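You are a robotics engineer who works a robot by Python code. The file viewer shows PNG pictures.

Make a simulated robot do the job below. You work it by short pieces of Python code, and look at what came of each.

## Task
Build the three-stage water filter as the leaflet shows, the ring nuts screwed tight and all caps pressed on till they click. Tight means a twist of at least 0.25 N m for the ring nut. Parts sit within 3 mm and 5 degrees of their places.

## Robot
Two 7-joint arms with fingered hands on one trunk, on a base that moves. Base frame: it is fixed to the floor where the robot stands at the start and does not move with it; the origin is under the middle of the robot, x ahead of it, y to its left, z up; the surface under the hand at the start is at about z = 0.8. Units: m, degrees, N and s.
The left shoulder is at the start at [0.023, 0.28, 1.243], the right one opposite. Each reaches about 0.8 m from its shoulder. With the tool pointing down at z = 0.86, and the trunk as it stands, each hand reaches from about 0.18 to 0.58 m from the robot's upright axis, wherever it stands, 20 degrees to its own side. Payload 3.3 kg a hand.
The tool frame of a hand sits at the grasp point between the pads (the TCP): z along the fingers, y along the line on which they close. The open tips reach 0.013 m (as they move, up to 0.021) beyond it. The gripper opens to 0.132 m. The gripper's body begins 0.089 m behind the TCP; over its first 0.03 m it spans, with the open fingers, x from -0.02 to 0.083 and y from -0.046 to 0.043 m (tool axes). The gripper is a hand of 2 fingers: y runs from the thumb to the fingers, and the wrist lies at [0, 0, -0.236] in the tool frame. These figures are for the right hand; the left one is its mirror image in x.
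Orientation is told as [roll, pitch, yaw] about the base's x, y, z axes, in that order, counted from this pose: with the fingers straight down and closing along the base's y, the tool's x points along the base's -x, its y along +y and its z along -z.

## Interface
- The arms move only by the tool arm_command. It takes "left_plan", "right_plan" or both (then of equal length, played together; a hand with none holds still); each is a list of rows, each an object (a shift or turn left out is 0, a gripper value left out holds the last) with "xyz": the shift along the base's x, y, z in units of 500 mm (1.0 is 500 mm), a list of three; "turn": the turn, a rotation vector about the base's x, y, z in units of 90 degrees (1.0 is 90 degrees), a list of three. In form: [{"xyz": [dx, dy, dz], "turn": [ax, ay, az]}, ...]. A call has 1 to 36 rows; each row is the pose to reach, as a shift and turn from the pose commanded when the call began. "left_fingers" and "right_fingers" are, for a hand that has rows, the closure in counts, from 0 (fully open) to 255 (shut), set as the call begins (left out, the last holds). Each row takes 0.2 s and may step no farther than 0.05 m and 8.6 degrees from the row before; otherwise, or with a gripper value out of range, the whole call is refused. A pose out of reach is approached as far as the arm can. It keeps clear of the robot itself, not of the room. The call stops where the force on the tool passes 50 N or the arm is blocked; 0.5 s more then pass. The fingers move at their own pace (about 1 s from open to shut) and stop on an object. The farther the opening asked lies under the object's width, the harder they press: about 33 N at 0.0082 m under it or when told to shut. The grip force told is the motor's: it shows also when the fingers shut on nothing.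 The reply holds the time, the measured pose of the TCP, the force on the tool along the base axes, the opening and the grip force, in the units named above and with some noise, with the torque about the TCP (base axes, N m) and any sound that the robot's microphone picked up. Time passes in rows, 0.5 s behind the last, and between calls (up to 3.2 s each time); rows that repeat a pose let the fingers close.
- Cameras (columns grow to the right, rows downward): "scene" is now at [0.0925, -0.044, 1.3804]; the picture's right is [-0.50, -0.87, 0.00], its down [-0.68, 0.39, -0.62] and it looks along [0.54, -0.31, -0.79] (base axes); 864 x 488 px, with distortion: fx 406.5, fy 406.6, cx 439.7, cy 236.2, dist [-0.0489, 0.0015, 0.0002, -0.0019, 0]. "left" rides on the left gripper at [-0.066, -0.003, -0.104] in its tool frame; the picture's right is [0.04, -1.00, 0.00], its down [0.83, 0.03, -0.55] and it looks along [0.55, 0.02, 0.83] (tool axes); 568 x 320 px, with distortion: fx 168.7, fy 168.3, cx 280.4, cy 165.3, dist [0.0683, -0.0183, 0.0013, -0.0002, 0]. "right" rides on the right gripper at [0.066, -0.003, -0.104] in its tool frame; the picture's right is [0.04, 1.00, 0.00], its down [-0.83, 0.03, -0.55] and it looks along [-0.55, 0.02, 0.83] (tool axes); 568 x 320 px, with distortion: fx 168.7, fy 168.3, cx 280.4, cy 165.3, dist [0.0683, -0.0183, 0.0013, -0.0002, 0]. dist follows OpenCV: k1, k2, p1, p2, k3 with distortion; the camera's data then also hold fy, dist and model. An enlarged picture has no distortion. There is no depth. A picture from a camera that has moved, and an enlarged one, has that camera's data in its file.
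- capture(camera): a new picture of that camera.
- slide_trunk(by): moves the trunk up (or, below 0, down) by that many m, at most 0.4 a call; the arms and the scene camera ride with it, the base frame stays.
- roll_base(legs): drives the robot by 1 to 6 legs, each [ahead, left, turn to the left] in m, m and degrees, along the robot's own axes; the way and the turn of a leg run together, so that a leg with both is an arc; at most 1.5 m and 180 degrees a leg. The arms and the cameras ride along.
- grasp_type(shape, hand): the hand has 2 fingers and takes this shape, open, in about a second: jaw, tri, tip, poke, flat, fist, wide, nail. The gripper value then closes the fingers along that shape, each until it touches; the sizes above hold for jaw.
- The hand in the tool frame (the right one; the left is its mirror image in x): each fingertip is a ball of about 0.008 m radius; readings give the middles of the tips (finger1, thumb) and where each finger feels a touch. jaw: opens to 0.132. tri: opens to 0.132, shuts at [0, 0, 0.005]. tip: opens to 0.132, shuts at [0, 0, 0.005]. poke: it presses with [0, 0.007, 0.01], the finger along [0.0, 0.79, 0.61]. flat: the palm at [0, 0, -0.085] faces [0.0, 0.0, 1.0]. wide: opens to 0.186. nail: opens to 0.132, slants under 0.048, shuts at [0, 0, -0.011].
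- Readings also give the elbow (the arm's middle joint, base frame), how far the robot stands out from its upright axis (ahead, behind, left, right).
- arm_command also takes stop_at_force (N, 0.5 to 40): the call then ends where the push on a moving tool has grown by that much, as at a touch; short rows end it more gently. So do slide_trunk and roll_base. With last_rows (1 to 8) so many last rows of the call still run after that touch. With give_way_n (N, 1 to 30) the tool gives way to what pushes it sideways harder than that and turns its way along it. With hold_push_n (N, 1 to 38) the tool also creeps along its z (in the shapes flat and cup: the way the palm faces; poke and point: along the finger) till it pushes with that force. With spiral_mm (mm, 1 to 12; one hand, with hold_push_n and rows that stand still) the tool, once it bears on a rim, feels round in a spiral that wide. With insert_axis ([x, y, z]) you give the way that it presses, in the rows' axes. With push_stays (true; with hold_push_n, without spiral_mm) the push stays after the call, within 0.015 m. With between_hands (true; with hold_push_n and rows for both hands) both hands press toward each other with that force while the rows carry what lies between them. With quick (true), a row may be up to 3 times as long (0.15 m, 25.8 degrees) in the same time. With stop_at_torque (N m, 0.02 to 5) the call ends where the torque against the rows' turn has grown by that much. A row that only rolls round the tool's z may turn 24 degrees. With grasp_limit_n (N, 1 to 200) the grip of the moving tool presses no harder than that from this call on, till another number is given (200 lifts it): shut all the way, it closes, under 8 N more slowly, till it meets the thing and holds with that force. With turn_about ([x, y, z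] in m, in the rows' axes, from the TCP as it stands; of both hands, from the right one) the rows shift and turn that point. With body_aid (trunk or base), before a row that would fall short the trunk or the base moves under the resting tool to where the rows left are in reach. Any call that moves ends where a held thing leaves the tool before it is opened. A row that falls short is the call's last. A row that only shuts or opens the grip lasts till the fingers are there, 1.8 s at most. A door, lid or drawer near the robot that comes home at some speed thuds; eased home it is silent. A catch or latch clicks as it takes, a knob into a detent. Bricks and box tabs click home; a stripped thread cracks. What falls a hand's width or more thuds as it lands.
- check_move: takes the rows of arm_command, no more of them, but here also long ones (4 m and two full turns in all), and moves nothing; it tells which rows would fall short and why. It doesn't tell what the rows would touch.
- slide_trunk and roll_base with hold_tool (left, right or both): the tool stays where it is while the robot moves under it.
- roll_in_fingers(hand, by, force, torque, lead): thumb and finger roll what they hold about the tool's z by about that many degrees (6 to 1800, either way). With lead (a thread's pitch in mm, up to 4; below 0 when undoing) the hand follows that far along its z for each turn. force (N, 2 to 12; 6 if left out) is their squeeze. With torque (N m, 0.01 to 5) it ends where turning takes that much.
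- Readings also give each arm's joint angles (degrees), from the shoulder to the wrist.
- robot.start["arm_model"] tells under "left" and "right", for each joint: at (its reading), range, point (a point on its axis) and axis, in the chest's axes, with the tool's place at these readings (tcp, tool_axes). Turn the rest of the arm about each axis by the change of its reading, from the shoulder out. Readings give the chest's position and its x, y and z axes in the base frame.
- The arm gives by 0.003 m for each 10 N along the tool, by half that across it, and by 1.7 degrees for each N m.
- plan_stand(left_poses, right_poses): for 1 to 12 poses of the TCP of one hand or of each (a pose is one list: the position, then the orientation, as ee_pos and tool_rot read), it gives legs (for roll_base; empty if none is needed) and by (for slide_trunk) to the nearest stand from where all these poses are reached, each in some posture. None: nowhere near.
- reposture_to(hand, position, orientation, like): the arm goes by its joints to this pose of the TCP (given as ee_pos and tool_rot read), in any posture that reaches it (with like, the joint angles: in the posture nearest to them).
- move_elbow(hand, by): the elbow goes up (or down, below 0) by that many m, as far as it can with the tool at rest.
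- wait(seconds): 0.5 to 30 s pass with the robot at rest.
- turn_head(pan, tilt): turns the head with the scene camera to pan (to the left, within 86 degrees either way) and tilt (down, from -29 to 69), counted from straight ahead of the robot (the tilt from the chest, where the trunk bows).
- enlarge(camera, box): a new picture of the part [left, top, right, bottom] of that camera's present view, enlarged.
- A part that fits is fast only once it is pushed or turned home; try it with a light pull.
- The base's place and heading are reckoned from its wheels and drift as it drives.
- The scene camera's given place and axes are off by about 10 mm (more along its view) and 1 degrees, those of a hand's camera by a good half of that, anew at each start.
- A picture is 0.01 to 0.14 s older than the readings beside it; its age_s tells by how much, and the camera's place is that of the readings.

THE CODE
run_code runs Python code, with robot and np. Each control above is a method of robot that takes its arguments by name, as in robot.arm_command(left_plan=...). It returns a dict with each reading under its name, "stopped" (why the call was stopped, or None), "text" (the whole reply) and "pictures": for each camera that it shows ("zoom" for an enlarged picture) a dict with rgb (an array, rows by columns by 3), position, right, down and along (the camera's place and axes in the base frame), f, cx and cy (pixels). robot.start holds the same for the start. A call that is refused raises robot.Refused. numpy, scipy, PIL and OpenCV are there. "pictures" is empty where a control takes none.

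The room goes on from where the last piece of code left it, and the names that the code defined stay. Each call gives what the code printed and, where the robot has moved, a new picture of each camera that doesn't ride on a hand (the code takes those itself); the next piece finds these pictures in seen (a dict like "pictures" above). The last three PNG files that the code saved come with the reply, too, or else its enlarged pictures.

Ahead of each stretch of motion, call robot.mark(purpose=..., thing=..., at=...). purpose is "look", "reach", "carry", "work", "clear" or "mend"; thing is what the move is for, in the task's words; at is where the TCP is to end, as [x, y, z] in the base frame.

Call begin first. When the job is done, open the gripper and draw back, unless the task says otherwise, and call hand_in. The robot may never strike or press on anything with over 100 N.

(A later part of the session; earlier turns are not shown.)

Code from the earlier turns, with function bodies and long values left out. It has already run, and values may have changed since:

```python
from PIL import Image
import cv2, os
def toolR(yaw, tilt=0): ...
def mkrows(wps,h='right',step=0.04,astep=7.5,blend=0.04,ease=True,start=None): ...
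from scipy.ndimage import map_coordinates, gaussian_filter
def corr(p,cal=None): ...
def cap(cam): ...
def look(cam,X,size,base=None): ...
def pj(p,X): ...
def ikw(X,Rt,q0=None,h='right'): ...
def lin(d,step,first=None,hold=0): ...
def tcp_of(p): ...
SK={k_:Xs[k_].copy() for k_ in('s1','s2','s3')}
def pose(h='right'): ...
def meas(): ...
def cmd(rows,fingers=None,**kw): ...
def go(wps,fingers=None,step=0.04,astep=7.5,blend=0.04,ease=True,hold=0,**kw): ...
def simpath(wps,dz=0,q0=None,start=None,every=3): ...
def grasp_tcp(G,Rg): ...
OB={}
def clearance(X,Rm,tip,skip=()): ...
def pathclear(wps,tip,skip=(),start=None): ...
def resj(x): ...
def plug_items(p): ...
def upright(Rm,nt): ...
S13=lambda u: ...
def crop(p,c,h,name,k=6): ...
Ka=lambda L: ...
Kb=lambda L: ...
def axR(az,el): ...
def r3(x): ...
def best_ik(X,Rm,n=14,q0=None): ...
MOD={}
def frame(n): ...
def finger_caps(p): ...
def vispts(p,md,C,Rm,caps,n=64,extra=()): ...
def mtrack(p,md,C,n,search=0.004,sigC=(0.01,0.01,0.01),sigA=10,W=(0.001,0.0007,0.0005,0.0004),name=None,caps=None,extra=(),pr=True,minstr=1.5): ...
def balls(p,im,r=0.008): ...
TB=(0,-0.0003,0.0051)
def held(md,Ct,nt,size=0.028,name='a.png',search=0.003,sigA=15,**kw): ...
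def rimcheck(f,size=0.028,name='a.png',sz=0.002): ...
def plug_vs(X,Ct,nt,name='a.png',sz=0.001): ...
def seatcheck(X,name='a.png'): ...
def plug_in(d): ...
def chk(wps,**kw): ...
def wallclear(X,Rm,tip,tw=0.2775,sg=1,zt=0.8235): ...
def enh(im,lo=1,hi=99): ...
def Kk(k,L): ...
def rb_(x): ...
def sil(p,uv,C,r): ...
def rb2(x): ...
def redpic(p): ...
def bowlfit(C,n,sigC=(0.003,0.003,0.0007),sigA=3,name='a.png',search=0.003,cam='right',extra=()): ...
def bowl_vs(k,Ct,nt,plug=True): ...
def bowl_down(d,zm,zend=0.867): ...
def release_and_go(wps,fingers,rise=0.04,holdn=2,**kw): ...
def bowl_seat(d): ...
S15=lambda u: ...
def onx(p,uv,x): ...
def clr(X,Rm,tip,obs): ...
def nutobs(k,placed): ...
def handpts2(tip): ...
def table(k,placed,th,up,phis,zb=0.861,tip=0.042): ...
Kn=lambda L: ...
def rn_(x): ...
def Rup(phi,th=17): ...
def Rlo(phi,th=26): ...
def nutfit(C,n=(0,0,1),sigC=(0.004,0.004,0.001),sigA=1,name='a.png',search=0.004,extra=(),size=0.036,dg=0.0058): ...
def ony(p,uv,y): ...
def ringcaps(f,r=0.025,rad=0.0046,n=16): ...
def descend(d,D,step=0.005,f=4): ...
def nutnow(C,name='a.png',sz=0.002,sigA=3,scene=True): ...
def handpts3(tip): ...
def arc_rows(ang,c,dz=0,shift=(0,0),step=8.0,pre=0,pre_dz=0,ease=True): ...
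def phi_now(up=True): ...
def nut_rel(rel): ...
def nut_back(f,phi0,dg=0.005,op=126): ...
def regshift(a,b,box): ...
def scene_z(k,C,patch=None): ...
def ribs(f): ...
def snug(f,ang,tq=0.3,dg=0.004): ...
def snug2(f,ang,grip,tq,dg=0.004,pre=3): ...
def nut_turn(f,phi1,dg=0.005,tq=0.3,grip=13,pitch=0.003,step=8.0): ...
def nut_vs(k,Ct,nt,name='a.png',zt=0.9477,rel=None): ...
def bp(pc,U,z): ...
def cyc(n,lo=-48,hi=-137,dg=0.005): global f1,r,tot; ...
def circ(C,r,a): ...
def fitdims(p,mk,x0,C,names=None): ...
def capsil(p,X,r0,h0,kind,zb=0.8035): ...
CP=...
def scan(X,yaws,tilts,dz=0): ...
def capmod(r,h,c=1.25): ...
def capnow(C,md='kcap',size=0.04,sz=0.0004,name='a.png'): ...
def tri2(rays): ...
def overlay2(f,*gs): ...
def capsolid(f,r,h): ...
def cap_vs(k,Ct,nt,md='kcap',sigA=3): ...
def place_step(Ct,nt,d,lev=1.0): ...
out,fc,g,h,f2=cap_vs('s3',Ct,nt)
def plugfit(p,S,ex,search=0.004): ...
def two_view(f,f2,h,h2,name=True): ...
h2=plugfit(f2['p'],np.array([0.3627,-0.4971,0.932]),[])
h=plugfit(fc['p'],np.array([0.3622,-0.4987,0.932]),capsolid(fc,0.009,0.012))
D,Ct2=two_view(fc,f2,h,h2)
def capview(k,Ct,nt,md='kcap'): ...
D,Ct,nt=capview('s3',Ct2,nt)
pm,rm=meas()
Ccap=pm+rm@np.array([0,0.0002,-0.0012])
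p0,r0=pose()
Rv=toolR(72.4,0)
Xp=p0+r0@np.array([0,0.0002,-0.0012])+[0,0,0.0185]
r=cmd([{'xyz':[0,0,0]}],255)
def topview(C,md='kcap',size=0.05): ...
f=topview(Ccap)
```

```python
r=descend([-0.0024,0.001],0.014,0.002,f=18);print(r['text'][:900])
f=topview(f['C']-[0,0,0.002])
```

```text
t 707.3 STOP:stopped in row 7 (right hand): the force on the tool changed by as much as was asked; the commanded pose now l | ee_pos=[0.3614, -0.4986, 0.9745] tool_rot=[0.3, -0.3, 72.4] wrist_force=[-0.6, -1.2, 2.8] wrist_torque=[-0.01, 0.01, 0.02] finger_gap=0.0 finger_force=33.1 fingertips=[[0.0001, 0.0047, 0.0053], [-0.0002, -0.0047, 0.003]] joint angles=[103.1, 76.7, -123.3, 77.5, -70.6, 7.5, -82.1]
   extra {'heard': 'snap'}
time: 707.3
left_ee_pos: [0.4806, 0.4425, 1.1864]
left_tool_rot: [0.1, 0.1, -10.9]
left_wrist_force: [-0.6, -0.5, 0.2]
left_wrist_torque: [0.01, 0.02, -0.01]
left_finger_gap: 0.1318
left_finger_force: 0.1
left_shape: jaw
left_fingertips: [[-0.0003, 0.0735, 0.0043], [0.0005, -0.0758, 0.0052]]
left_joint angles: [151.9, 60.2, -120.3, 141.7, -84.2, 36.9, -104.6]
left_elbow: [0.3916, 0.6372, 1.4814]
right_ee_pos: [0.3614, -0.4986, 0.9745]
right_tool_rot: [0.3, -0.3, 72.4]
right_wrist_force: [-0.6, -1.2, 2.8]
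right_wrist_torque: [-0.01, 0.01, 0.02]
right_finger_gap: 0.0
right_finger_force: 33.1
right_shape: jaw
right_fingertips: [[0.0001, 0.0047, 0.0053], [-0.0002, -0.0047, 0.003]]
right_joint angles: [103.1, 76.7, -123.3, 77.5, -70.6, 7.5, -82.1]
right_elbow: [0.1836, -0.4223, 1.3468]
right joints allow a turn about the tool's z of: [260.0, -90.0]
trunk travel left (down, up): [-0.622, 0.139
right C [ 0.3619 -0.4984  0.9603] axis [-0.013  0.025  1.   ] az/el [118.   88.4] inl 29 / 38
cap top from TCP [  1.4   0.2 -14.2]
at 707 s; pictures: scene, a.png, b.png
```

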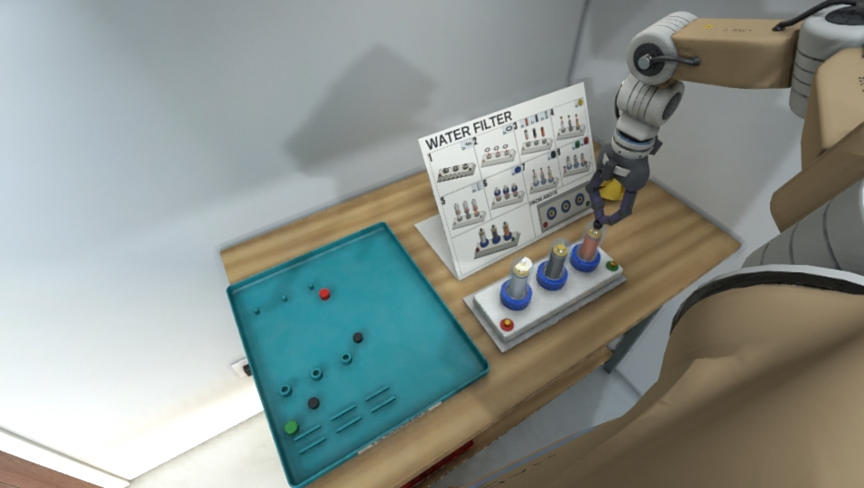

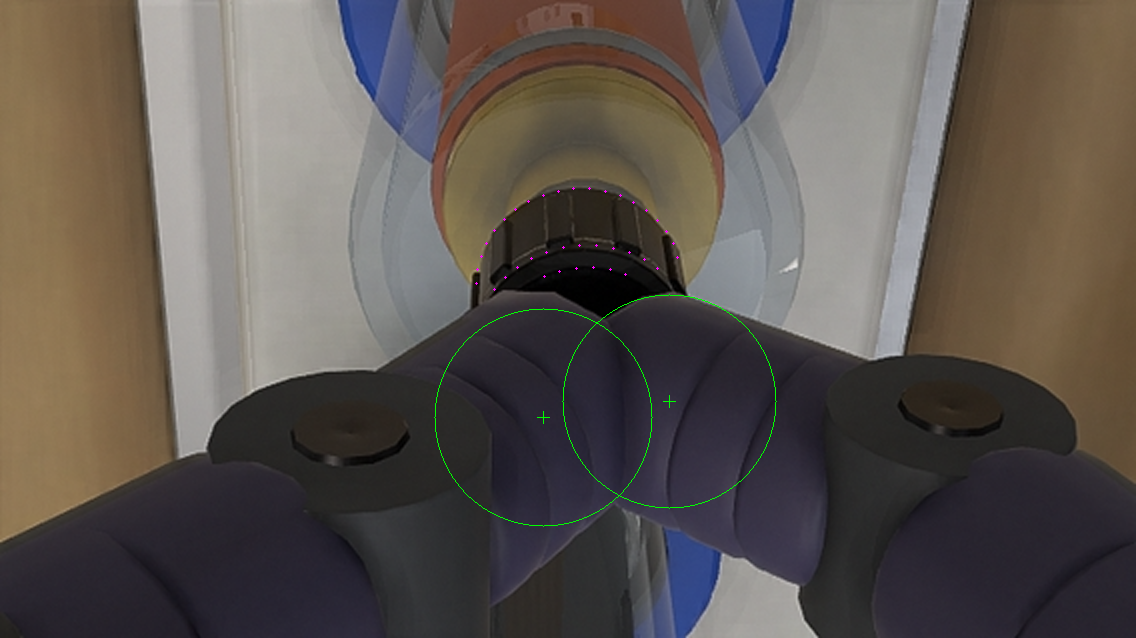

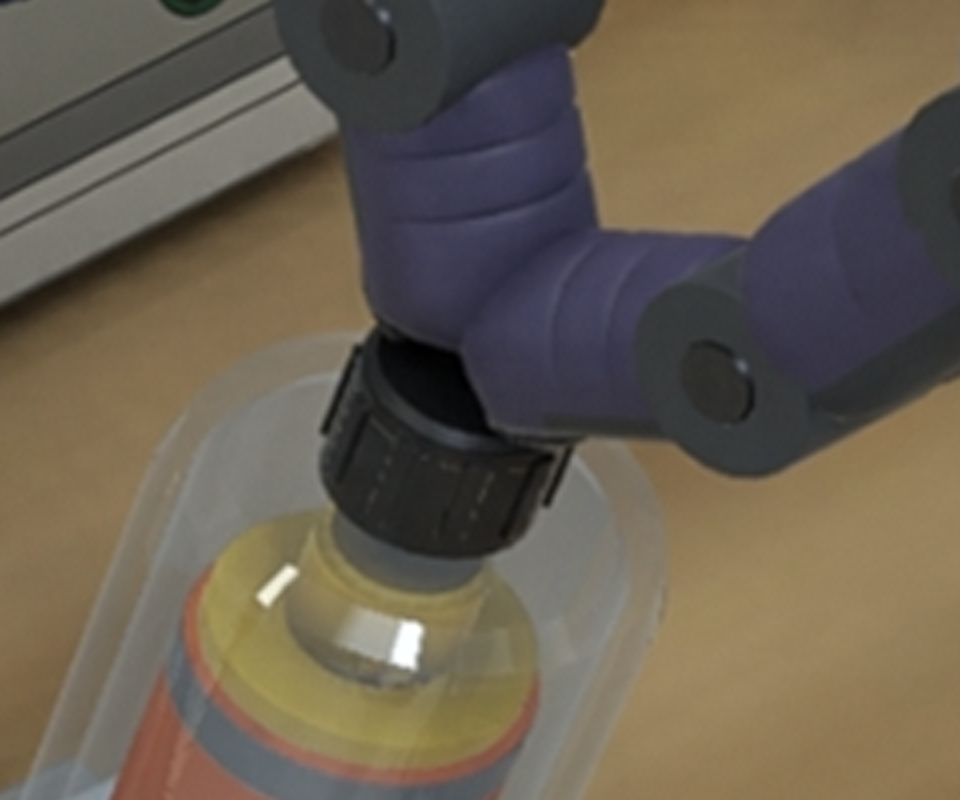

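```python
print([l for l in r['text'].splitlines() if 'snap' in l or 'stopped' in l])
def pulltest(Ctop,op=200,hz=0.0028):
    p0,r0=pose();pm,rm=meas();X=np.r_[Ctop[:2]-(r0@np.array([0,0.0002,0]))[:2],Ctop[2]+hz]
    up=[{'xyz':[0,0,0.003/0.5]}]*2
    rows=up+mkrows([(X,None)],step=0.006,start=(p0+[0,0,0.003],r0))
    for w in rows[2:]: w['xyz'][2]+=0.003/0.5
    cmd(rows,op,grasp_limit_n=200)
    cmd([{'xyz':[0,0,0]}]*4,255,grasp_limit_n=7);z0=meas()[0][2]
    r=cmd(lin([0,0,0.003],0.001,hold=1),stop_at_force=3.5);print('pull',r['stopped'] and r['stopped'][:60],r['right_wrist_force'],'rose',round(meas()[0][2]-z0,4),r.get('heard'));return r
C3=np.array([0.3625,-0.4990,0.9603]);r=pulltest(C3)
f=topview(C3)
```

```text
['heard: snap', "stopped in row 7 (right hand): the force on the tool changed by as much as was asked; the commanded pose now lies on the row's line, as far along as the tool got"]
t 708.8  | ee_pos=[0.3616, -0.4982, 0.9604] tool_rot=[0.3, -0.4, 72.3] wrist_force=[0.4, 0.3, 0.8] wrist_torque=[-0.06, -0.03, -0.01] finger_gap=0.0277 finger_force=0.1 fingertips=[[-0.0006, 0.0222, 0.0054], [-0.0002, -0.0231, 0.0043]] joint angles=[100.4, 76.0, -123.5, 77.1, -67.6, 7.9, -81.5]
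t 710.4  | ee_pos=[0.362, -0.4986, 0.9601] tool_rot=[0.3, -0.4, 72.3] wrist_force=[-0.4, 0.2, 0.2] mean force=[0.16, 0.07, 0.5] wrist_torque=[-0.02, 0.05, -0.04] finger_gap=0.0153 finger_force=6.8 fingertips=[[-0.0006, 0.0128, 0.0036], [0.0, -0.0154, 0.0044]] touch=[[-0.0001, 0.0081, 0.003], [0.0004, -0.0083, 0.0029]] joint angles=[100.3, 75.9, -123.5, 76.9, -67.5, 8.0, -81.6]
t 713.4 STOP:stopped in row 4 (right hand): the force on the tool changed by as much as was asked; the commanded pose now l | ee_pos=[0.3606, -0.4999, 0.9632] tool_rot=[0.3, -0.4, 72.3] wrist_force=[0.9, 0.1, -2.0] wrist_torque=[-0.03, 0.0, -0.01] finger_gap=0.0148 finger_force=7.1 fingertips=[[-0.0006, 0.0128, 0.0036], [0.0, -0.0154, 0.0044]] touch=[[0.0001, 0.0084, 0.004], [-0.0008, -0.0091, 0.0039]] joint angles=[100.5, 76.1, -123.3, 77.1, -67.8, 7.8, -81.6]
pull stopped in row 4 (right hand): the force on the tool changed [0.9, 0.1, -2.0] rose 0.0018 None
right C [ 0.3633 -0.4987  0.9604] axis [0.009 0.03  1.   ] az/el [73.4 88.2] inl 52 / 58
cap top from TCP [ 0.9  0.2 -1.9]
at 713 s; pictures: scene, a.png, b.png
```

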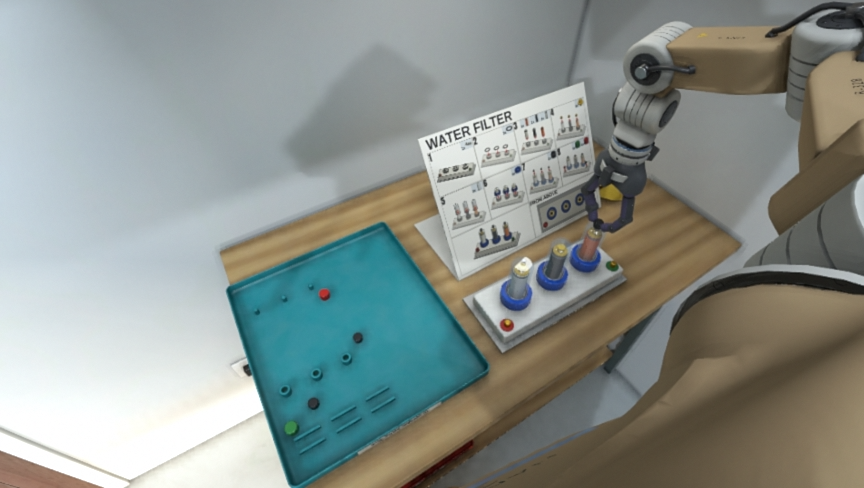

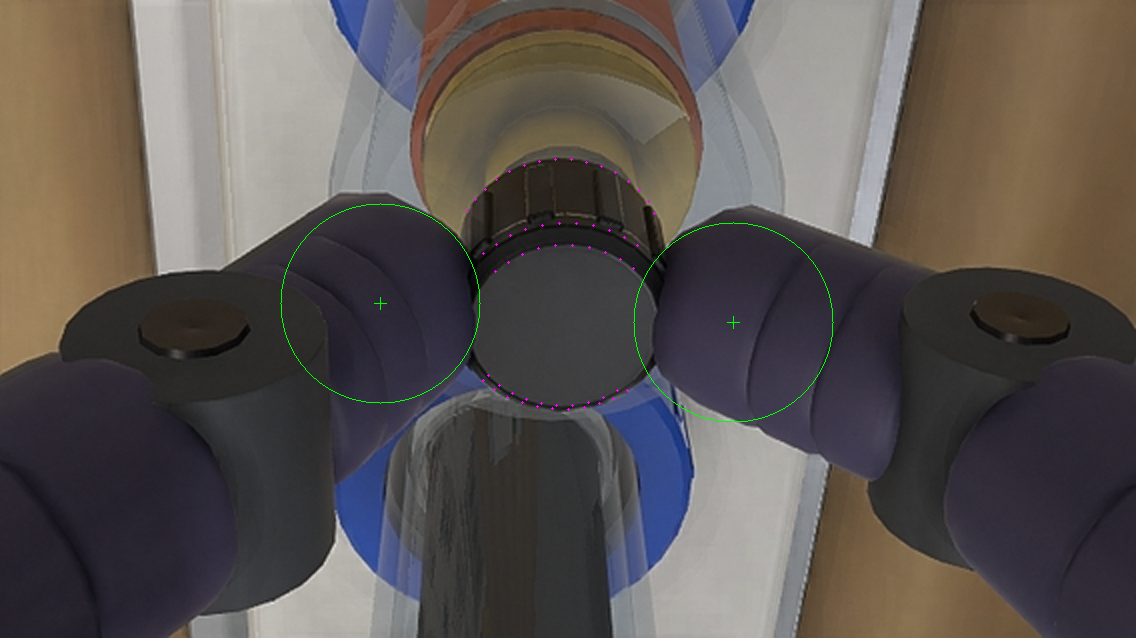

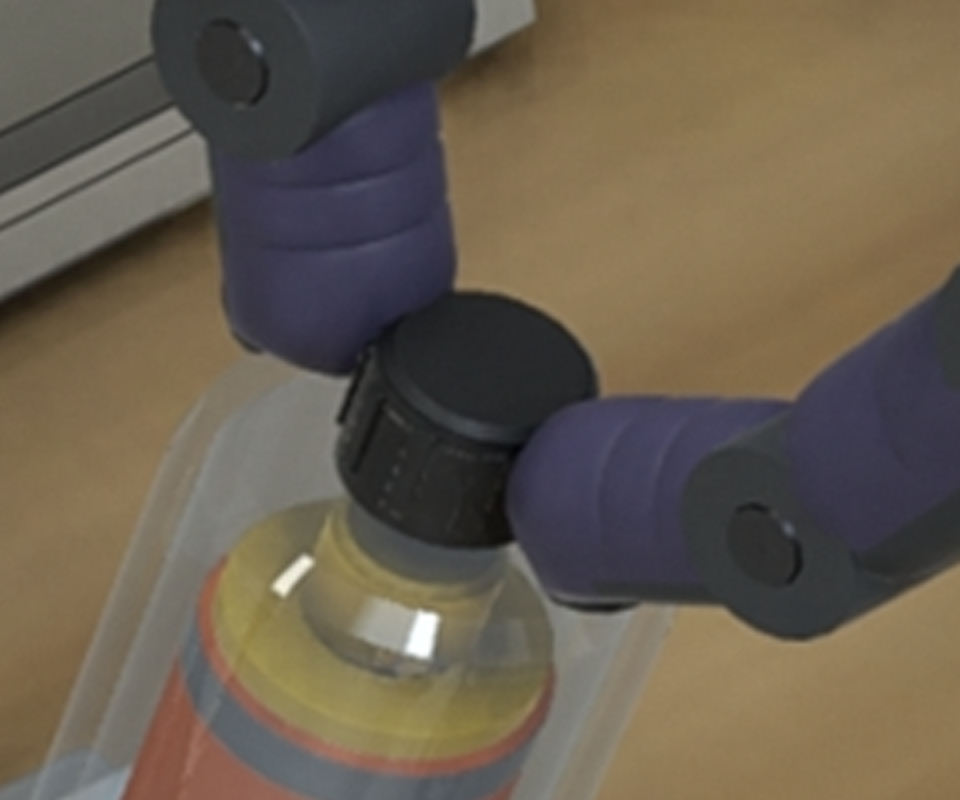

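```python
OB.pop('kcap3');OB['s3'][2]=0.961
for k in('kcap2','kcap1'):
  for yw in(30,40,50,60,72):
    for tl in(6,8):
        Rg=toolR(yw,tl);X=grasp_tcp(np.r_[CP[k][:2],0.8128],Rg);print(k,yw,tl,clearance(X,Rg,0.024,skip=(k,)),ikw(X,Rg)[1:],ikw(grasp_tcp(np.r_[SK['s2' if k=='kcap2' else 's1'][:2],0.985],Rg),Rg)[1:])
```

```text
kcap2 30 6 (-0.0061, 'p3') (np.float64(0.0), np.float64(0.0), 26) (np.float64(0.0), np.float64(0.0), 13)
kcap2 30 8 (-0.006, 'p3') (np.float64(0.0), np.float64(0.0), 30) (np.float64(0.0), np.float64(0.0), 14)
kcap2 40 6 (-0.0027, 'p3') (np.float64(0.0), np.float64(0.0), 26) (np.float64(0.0), np.float64(0.0), 13)
kcap2 40 8 (-0.0024, 'p3') (np.float64(0.0), np.float64(0.0), 29) (np.float64(0.0), np.float64(0.0), 14)
kcap2 50 6 (0.0022, 'p3') (np.float64(0.0), np.float64(0.0), 25) (np.float64(0.0), np.float64(0.0), 13)
kcap2 50 8 (0.0025, 'p3') (np.float64(0.0), np.float64(0.0), 28) (np.float64(0.0), np.float64(0.0), 14)
kcap2 60 6 (0.0077, 'p3') (np.float64(0.0), np.float64(0.0), 24) (np.float64(0.0), np.float64(0.0), 13)
kcap2 60 8 (0.008, 'p3') (np.float64(0.0), np.float64(0.0), 27) (np.float64(0.0), np.float64(0.0), 13)
kcap2 72 6 (0.0143, 'p3') (np.float64(0.0), np.float64(0.0), 22) (np.float64(0.0), np.float64(0.0), 13)
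kcap2 72 8 (0.0146, 'p3') (np.float64(0.0), np.float64(0.0), 24) (np.float64(0.0), np.float64(0.0), 13)
kcap1 30 6 (0.0026, 'p2') (np.float64(0.0), np.float64(0.0), 12) (np.float64(0.0), np.float64(0.0), 17)
kcap1 30 8 (0.0028, 'p2') (np.float64(0.0), np.float64(0.0), 16) (np.float64(0.0), np.float64(0.0), 17)
kcap1 40 6 (0.0001, 'p2') (np.float64(0.0), np.float64(0.0), 12) (np.float64(0.0), np.float64(0.0), 17)
kcap1 40 8 (0.0002, 'p2') (np.float64(0.0), np.float64(0.0), 16) (np.float64(0.0), np.float64(0.0), 17)
kcap1 50 6 (-0.0003, 'p2') (np.float64(0.0), np.float64(0.0), 12) (np.float64(0.0), np.float64(0.0), 17)
kcap1 50 8 (-0.0004, 'p2') (np.float64(0.0), np.float64(0.0), 16) (np.float64(0.0), np.float64(0.0), 17)
kcap1 60 6 (0.0013, 'p2') (np.float64(0.0), np.float64(0.0), 11) (np.float64(0.0), np.float64(0.0), 16)
kcap1 60 8 (0.001, 'p2') (np.float64(0.0), np.float64(0.0), 15) (np.float64(0.0), np.float64(0.0), 17)
kcap1 72 6 (0.0055, 'p2') (np.float64(0.0), np.float64(0.0), 10) (np.float64(0.0), np.float64(0.0), 16)
kcap1 72 8 (0.0051, 'p2') (np.float64(0.0), np.float64(0.0), 13) (np.float64(0.0), np.float64(0.0), 17)
at 713 s; pictures: none, as the robot has not moved
```

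```python
def to_cap(k,Rg,via,md='kcap',op=195,hold=2,hov=0.022):
    G=np.r_[CP[k][:2],0.8128];Xh=G+[0,0,hov]-Rg@np.array(TB);p0,r0=pose()
    wps=via+[(Xh,Rg)];pcl=pathclear(wps[1:],0.024,skip=(k,),start=(wps[0][0],r0));print(chk(wps),pcl);simpath(wps,every=6);assert pcl[0]>0.004
    robot.mark(purpose='reach',thing={'k':'black cap','r':'red cap','g':'green cap'}[k[0]],at=(Xh-[0,0,hov]).tolist())
    rows=[{'xyz':[0,0,0]}]*hold+mkrows(wps,blend=0.05);t=robot.check_move(right_plan=rows)['text'];assert t.startswith('every'),t
    cmd(rows,op,grasp_limit_n=200)
    return capnow(np.r_[CP[k][:2],0.8158 if md=='kcap' else 0.818],md,size=0.05,sz=0.0006)
Rg=toolR(72,7);p0,r0=pose()
f=to_cap('kcap2',Rg,[(np.r_[p0[:2],1.0],None),(np.r_[0.50,-0.24,1.0],Rg),(np.r_[CP['kcap2'][:2]-[0.005,0.01],0.89],Rg)])
```

```text
every row is in reach (0.02, 'p3')
0 [ 0.362 -0.499  0.982] [ 102   76 -120   76  -73    8  -83] 0.0 m 11 shelf 0.195
6 [ 0.465 -0.306  1.   ] [ 105   57 -122  101  -66    8  -40] 0.0 m 18 shelf 0.16
12 [ 0.576 -0.126  0.912] [  85   19 -115   73  -57    6  -27] 0.0 m 27 shelf 0.195
15 [ 0.599 -0.089  0.84 ] [  72    4 -113   43  -55    9  -38] 0.0 m 27 shelf 0.253
t 718.7  | ee_pos=[0.5998, -0.0895, 0.8391] tool_rot=[0.1, -6.8, 72.3] wrist_force=[0.8, 0.5, 0.0] wrist_torque=[0.04, 0.01, 0.0] finger_gap=0.0321 finger_force=0.1 fingertips=[[-0.0012, 0.0228, 0.005], [0.0001, -0.0246, 0.0049]] joint angles=[74.9, 5.5, -116.6, 49.2, -52.9, 9.5, -33.6]
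right C [ 0.5976 -0.0873  0.8162] axis [-0. -0.  1.] az/el [-176.1   90. ] inl 57 / 99
cap top from ball centre [ -0.7   0.4 -20.1] across/along closing [0.1 0.7]
at 719 s; pictures: scene, a.png
```

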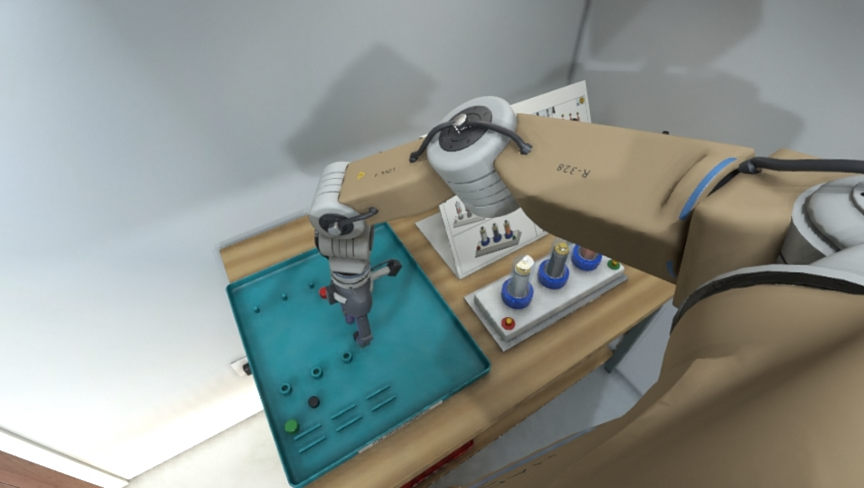

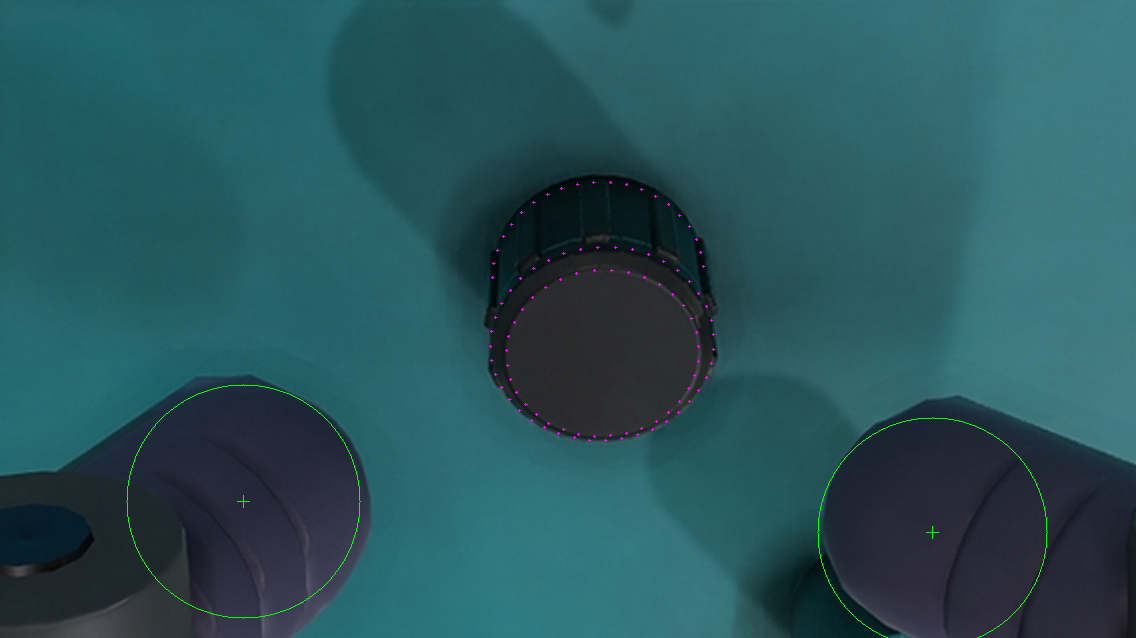

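```python
def touch_down(f,md='kcap',top=0.0027):
    D=-f['rel'][2]+top;d=f['rel']*0.85
    rows=[{'xyz':(np.array([d[0],d[1],-z])/0.5).tolist()} for z in list(np.arange(0.005,D-0.002,0.005))+[D-0.001,D+0.0005,D+0.002]]
    r=cmd(rows,stop_at_force=3.5);return capnow(f['C'],md,sz=0.001)
f=touch_down(f)
```

```text
t 720.6 STOP:stopped in row 7 (right hand): the force on the tool changed by as much as was asked; the commanded pose now l | ee_pos=[0.599, -0.0885, 0.8192] tool_rot=[0.2, -6.8, 72.3] wrist_force=[-0.4, 0.4, 0.0] wrist_torque=[-0.02, 0.03, -0.03] finger_gap=0.0321 finger_force=0.0 fingertips=[[0.0002, 0.0235, 0.0048], [-0.0001, -0.0239, 0.0039]] joint angles=[71.8, 2.7, -118.7, 42.3, -50.7, 11.8, -35.6]
right C [ 0.5985 -0.0885  0.8165] axis [0.    0.002 1.   ] az/el [76.7 89.9] inl 52 / 99
cap top from ball centre [-0.9 -0.5  2.9] across/along closing [-0.8  0.7]
at 721 s; pictures: scene, a.png
```

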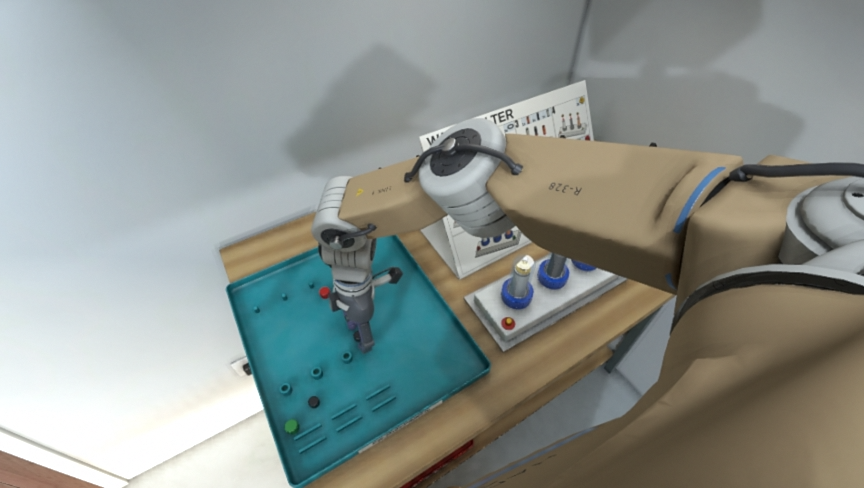

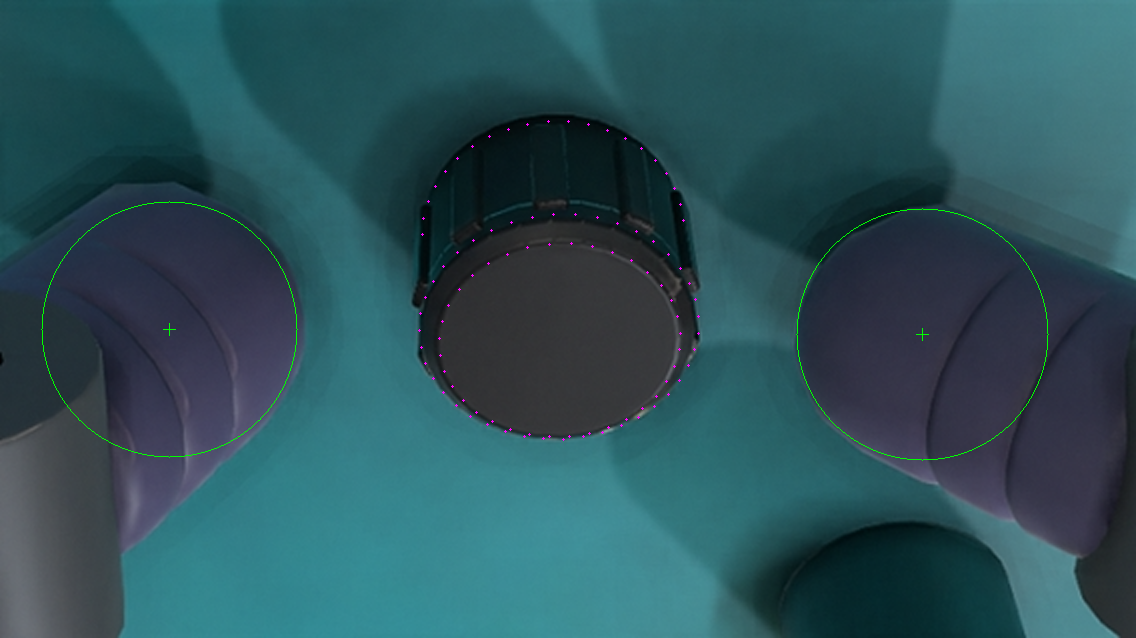

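```python
def take(f,md='kcap',dest=None,thing='black cap',lift=0.02):
    s=np.r_[np.clip(f['rel'][:2],-0.0015,0.0015)*0.8,0];rows=[{'xyz':(s/0.5).tolist()}]+[{'xyz':((s-[0,0,0.0006])/0.5).tolist()}]*4
    cmd(rows,255,grasp_limit_n=7);g=capnow(f['C'],md,sz=0.001,name='b.png')
    robot.mark(purpose='carry',thing=thing,at=list(dest))
    go([(pose()[0]+[0,0,lift],None)],step=0.008)
    return g,held(MOD[md],g['Ct'],g['nt'],size=0.04,minstr=1.0,sigA=5)
g,fh=take(f,dest=[0.391,-0.4155,0.961]);print(g['Ct'],g['nt'])
```

```text
t 722.0  | ee_pos=[0.5982, -0.0899, 0.818] tool_rot=[0.1, -6.8, 72.3] wrist_force=[0.5, -0.1, 1.4] mean force=[-0.05, -0.37, 1.63] wrist_torque=[0.03, 0.01, 0.03] finger_gap=0.0158 finger_force=7.6 fingertips=[[-0.0002, 0.014, 0.0046], [0.0008, -0.0147, 0.0035]] touch=[[0.0013, 0.0085, 0.0041], [-0.0005, -0.0082, 0.0042]] joint angles=[71.7, 2.9, -118.6, 42.4, -50.6, 11.7, -35.7]
right C [ 0.5987 -0.0871  0.8165] axis [0.    0.001 1.   ] az/el [74.8 89.9] inl 27 / 58
cap top from ball centre [0.3 1.4 1.7] across/along closing [1.4 0.2]
t 723.4  | ee_pos=[0.5992, -0.0902, 0.8384] tool_rot=[0.1, -6.8, 72.3] wrist_force=[-1.5, -0.9, 0.7] wrist_torque=[0.01, 0.01, -0.01] finger_gap=0.0153 finger_force=6.8 fingertips=[[0.0002, 0.0142, 0.0052], [0.0008, -0.0132, 0.0032]] touch=[[0.0, 0.0074, 0.0042], [-0.0006, -0.0081, 0.0041]] joint angles=[74.6, 5.5, -116.5, 48.6, -52.8, 9.5, -34.0]
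right C [ 0.5985 -0.0894  0.8394] axis [-0.013  0.008  1.   ] az/el [148.1  89.2] inl 40 / 61
in tool [ 0.9  0.4 -0.2] [-0.123  0.016 -0.992]
[-0.0016 -0.0001  0.0035] [-0.1202  0.0028 -0.9927]
at 723 s; pictures: scene, b.png, a.png
```

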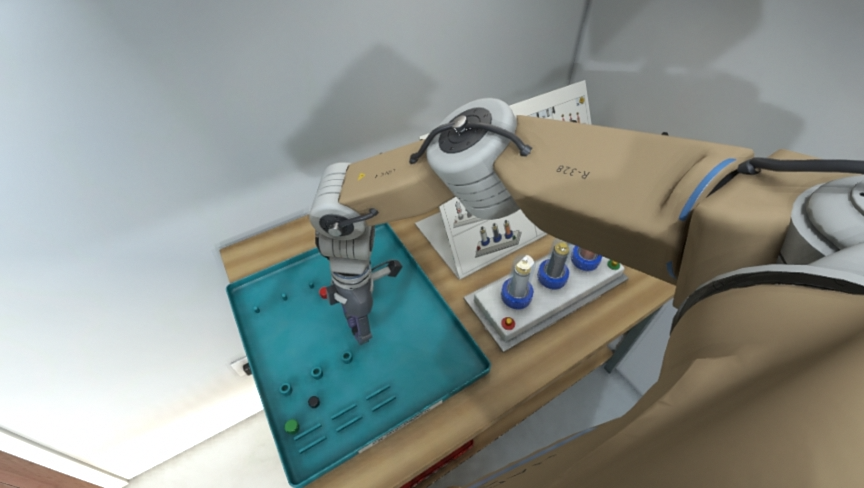

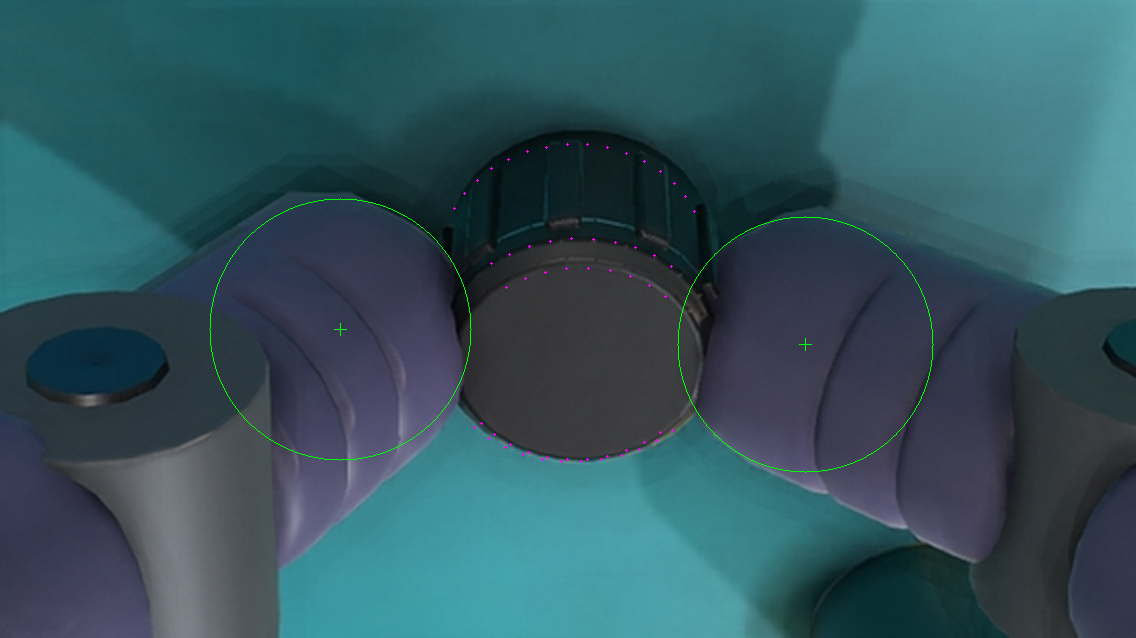

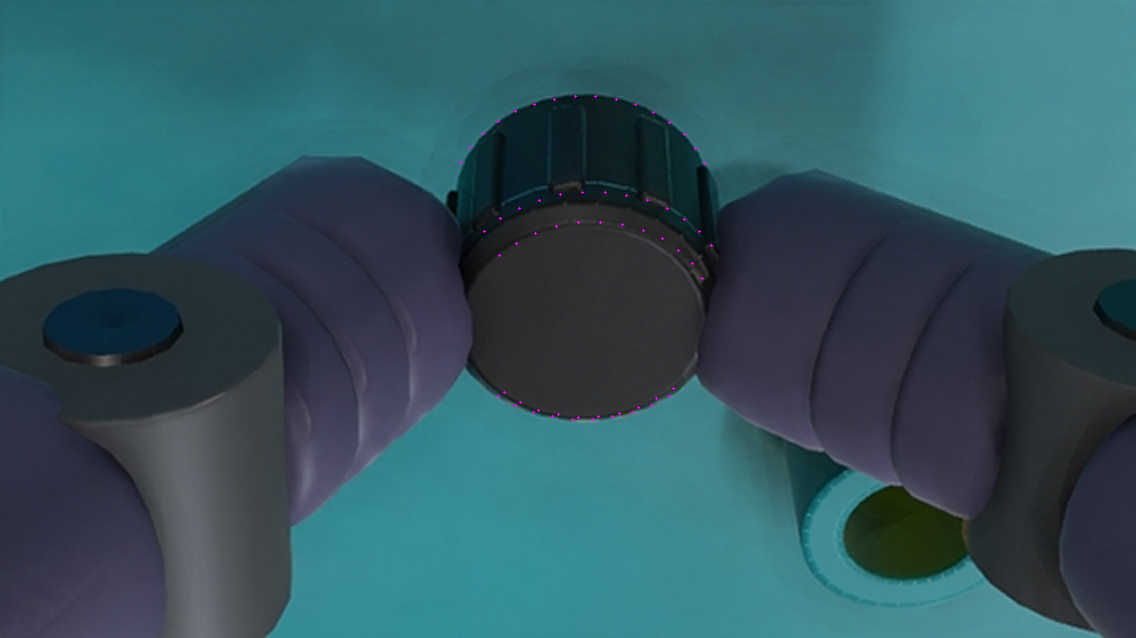

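```python
MOD['kcap']=capmod(8.7,12.3)
def carry_to(k,Ct,nt,ztop=0.978,via=None):
    p0,r0=pose();Ru=upright(r0,nt);S=np.r_[SK[k][:2]+[0.0013,0.0005],ztop];Xe=S-Ru@Ct;v=(Xe-p0)[:2];v/=np.linalg.norm(v)
    wps=[(np.r_[p0[:2]+v*0.015,0.89],None),(np.r_[np.array([0.43,-0.30])-v*0.06,1.0],Ru),(np.r_[Xe[:2],1.0],Ru),(Xe,Ru)] if via is None else via+[(np.r_[Xe[:2],1.0],Ru),(Xe,Ru)]
    pcl=pathclear(wps[:-1],0.015,skip=[j for j in OB if j.startswith('kcap')]);print(chk(wps),pcl);assert pcl[0]>0.012
    return go(wps,step=0.035,blend=0.05)
def capview(k,Ct,nt,md='kcap'):
    p=cap('right');Pc,Rc_=tcp_of(p);S=np.r_[SK[k][:2]+[0.0013,0.0008],0.932];za=look('right',(Pc+Rc_@Ct+S)/2,0.06,p);Pc,Rc_=tcp_of(za)
    f=mtrack(za,MOD[md],Pc+Rc_@Ct,Rc_@nt,search=0.002,sigC=(0.002,)*3,sigA=3,minstr=1.0);ex=capsolid(f,0.009,0.012)
    h=plugfit(za,S,ex);Image.fromarray(overlay2(f,h)).save('a.png')
    zs=look('scene',(f['C']+S)/2,0.03);h2=plugfit(zs,h['C']+[0.0003,0.0015,0],ex)
    f2=mtrack(zs,MOD[md],f['C']+h2['C']-h['C'],f['n'],search=0.003,sigC=(0.003,0.003,0.001),sigA=3,minstr=1.0)
    u=(pj(corr(zs),(f2['C']+h2['C'])/2)[0]*2).astype(int);Image.fromarray(cv2.resize(overlay2(f2,h2)[u[1]-200:u[1]+200,u[0]-240:u[0]+240],(960,800),interpolation=cv2.INTER_CUBIC)).save('b.png')
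    D,Ct2=two_view(f,f2,h,h2);n=(f['n']+f2['n']);n/=np.linalg.norm(n);print('axis',n.round(3));global LAST;LAST=(f,f2,h,h2);return D,Ct2,Rc_.T@n
OB.pop('kcap2');Ct=np.array([0.0,0.0003,0.001]);nt=fh['nt']
r=carry_to('s2',Ct,nt)
D,Ct,nt=capview('s2',Ct,nt)
```

```text
every row is in reach (0.0247, 'p3')
t 727.5  | ee_pos=[0.3902, -0.4157, 0.979] tool_rot=[0.8, -7.3, 72.1] wrist_force=[-0.2, -0.6, -0.2] wrist_torque=[-0.02, -0.03, -0.03] finger_gap=0.0151 finger_force=7.1 fingertips=[[-0.0002, 0.014, 0.0043], [0.0008, -0.0132, 0.0032]] touch=[[-0.0002, 0.0082, 0.0042], [0.0005, -0.0082, 0.003]] joint angles=[97.3, 76.5, -112.1, 90.9, -72.8, 8.3, -68.7]
right C [ 0.3899 -0.4159  0.9796] axis [0.032 0.002 0.999] az/el [ 3.4 88.1] inl 47 / 58
right plug [ 0.3894 -0.4161  0.9323] 24.7
scene plug [ 0.3904 -0.415   0.9322] 30.4
scene C [ 0.3905 -0.4137  0.9795] axis [ 0.038 -0.009  0.999] az/el [-13.4  87.8] inl 42 / 54
target from cap top [ -0.5  -0.7 -46.7] miss [0.13, 0.27] cap in tool [0.2 0.2 0.8]
axis [ 0.035 -0.004  0.999]
at 727 s; pictures: scene, a.png, b.png
```

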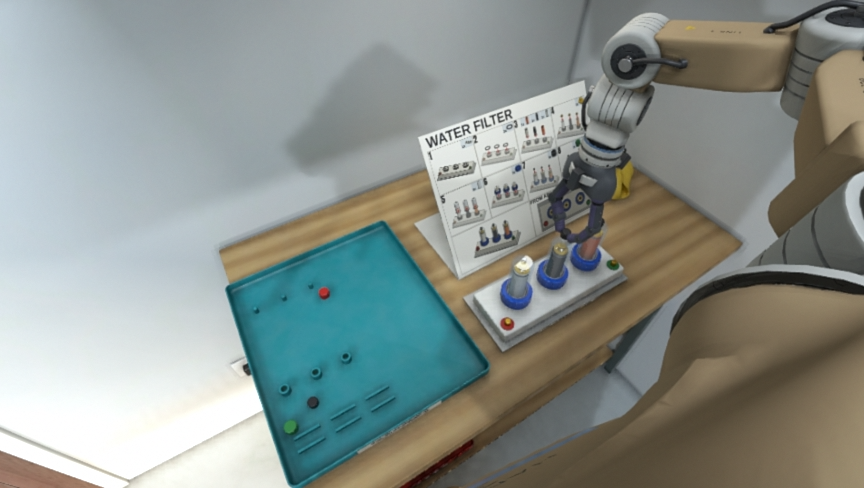

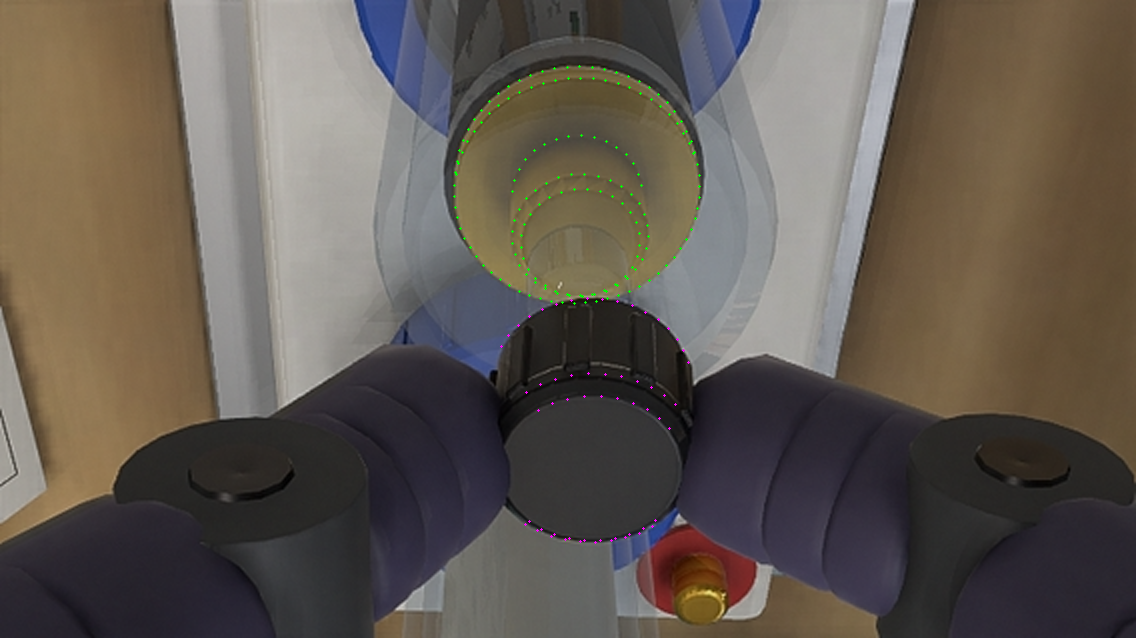

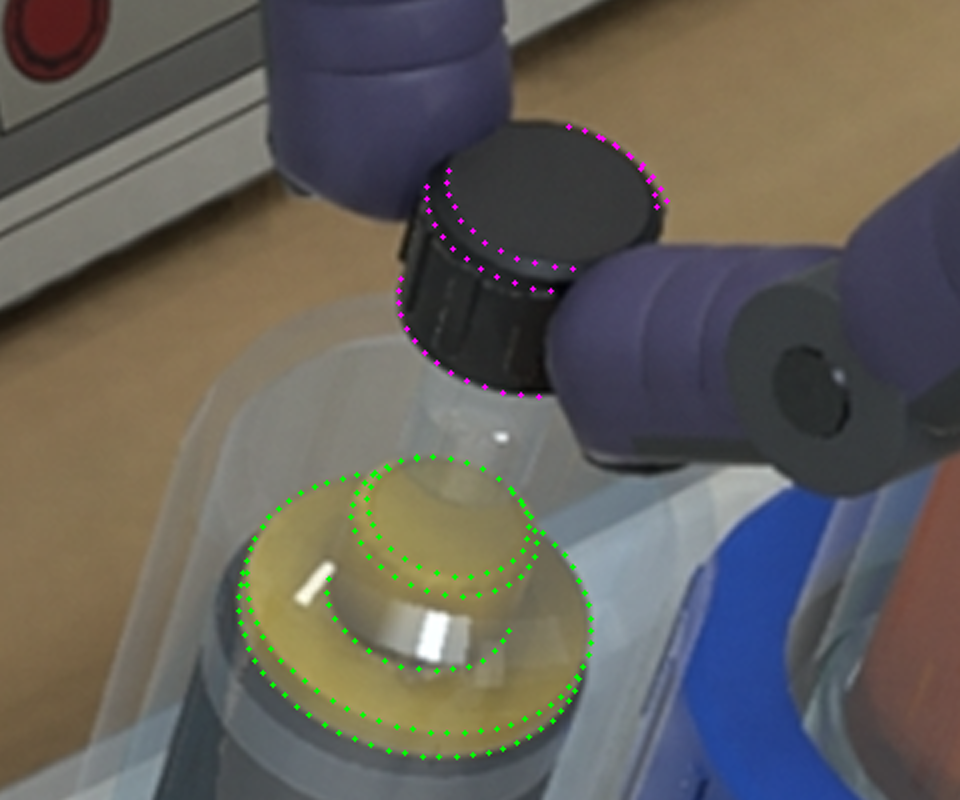

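```python
def bowl_off():
    f,f2,h,h2=LAST;ex=capsolid(f,0.009,0.012)
    g=mtrack(f['p'],MOD['btop'],h['C']+[0,0,0.0145],[0,0,1],search=0.0012,sigC=(0.002,0.002,0.0003),sigA=0.3,extra=ex,minstr=0.8,pr=False)
    md={'c':[(4.9,0)],'s':[(4.9,0,8)],'l':[(4.9,0,7),(20.15,-25,-4)]}
    g1=mtrack(f['p'],md,h['C']+[0,0,0.0155],[0,0,1],search=0.0012,sigC=(0.002,0.002,0.0001),sigA=0.1,extra=ex,minstr=0.8,pr=False)
    g2=mtrack(f2['p'],md,h2['C']+[0,0,0.0155],[0,0,1],search=0.0012,sigC=(0.002,0.002,0.0001),sigA=0.1,extra=ex,minstr=0.8,pr=False)
    Image.fromarray(overlay2(g1,g)).save('a.png');u=(pj(corr(f2['p']),g2['C'])[0]*2).astype(int);Image.fromarray(cv2.resize(g2['im'][u[1]-200:u[1]+200,u[0]-240:u[0]+240],(960,800),interpolation=cv2.INTER_CUBIC)).save('b.png')
    print(((g['C']-h['C'])*1e3).round(1),((g1['C']-h['C'])*1e3).round(1),((g2['C']-h2['C'])*1e3).round(1))
bowl_off()
```

```text
[ 0.6  0.2 14.4] [ 0.4 -0.4 15.5] [ 0.4 -0.7 15.5]
at 727 s; pictures: a.png, b.png
```

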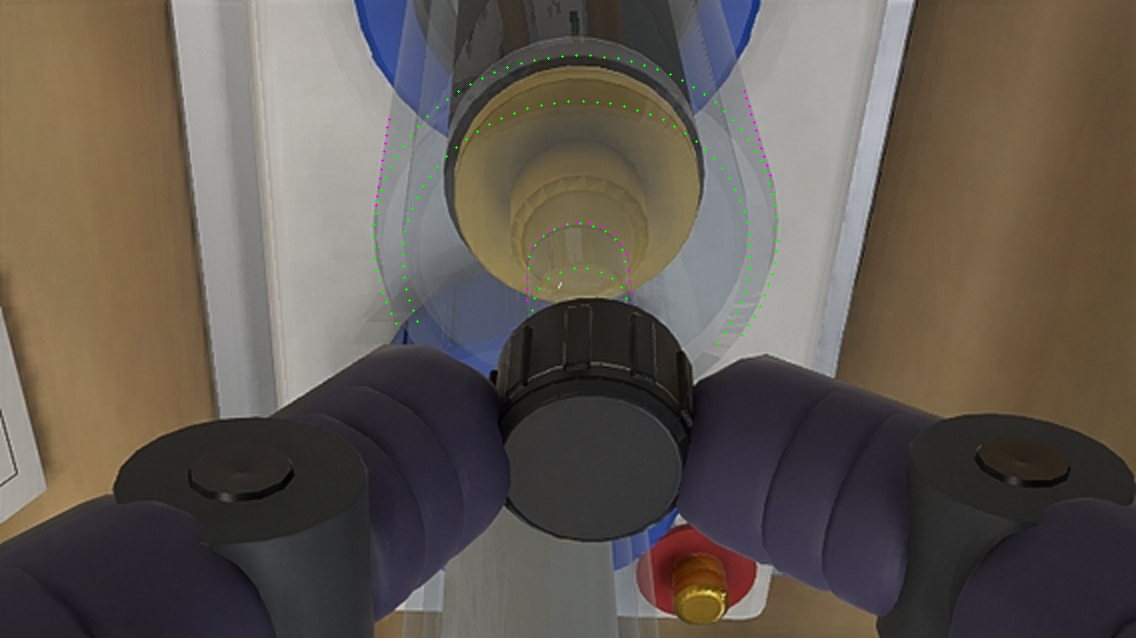

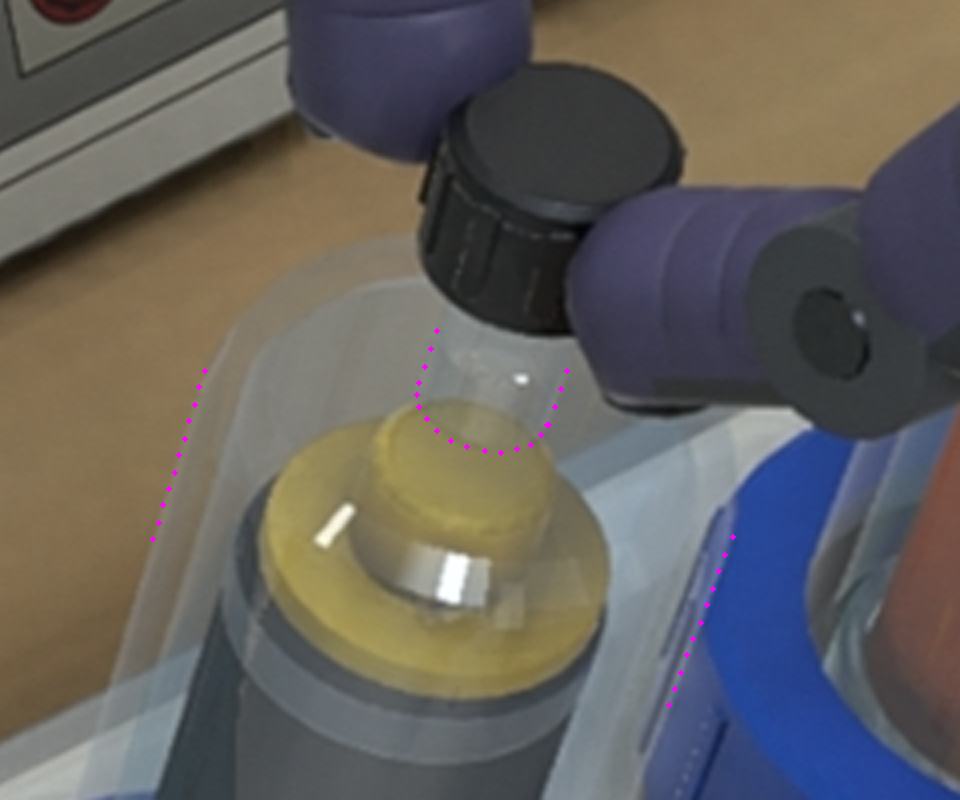

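```python
NO=np.array([0.0004,-0.00055,0])
r=place_step(Ct,nt,np.r_[(D+NO)[:2]*0.85,-0.008],lev=0.8)
D,Ct,nt=capview('s2',Ct,nt);print('to nipple',((D+NO)*1e3).round(1))
```

```text
t 728.3  | ee_pos=[0.3916, -0.4171, 0.9713] tool_rot=[-0.9, -7.6, 72.3] wrist_force=[-0.7, 0.8, -0.6] wrist_torque=[0.05, -0.01, -0.03] finger_gap=0.0151 finger_force=7.0 fingertips=[[-0.0002, 0.014, 0.0043], [0.0008, -0.0132, 0.0032]] touch=[[-0.0004, 0.0075, 0.0039], [0.0001, -0.0084, 0.0043]] joint angles=[95.9, 77.8, -112.2, 91.7, -69.7, 7.5, -69.2]
right C [ 0.3903 -0.4171  0.9702] axis [0.019 0.    1.   ] az/el [ 1.1 88.9] inl 54 / 59
right plug [ 0.3894 -0.4165  0.9319] 23.5
scene plug [ 0.3907 -0.4154  0.9318] 31.1
scene C [ 0.3911 -0.4163  0.9702] axis [ 0.011 -0.001  1.   ] az/el [-7.6 89.4] inl 44 / 55
target from cap top [ -0.7   0.8 -38.6] miss [0.14, 0.27] cap in tool [ 0.8 -0.  -0.2]
axis [ 0.015 -0.001  1.   ]
to nipple [ -0.3   0.2 -38.6]
at 728 s; pictures: scene, a.png, b.png
```

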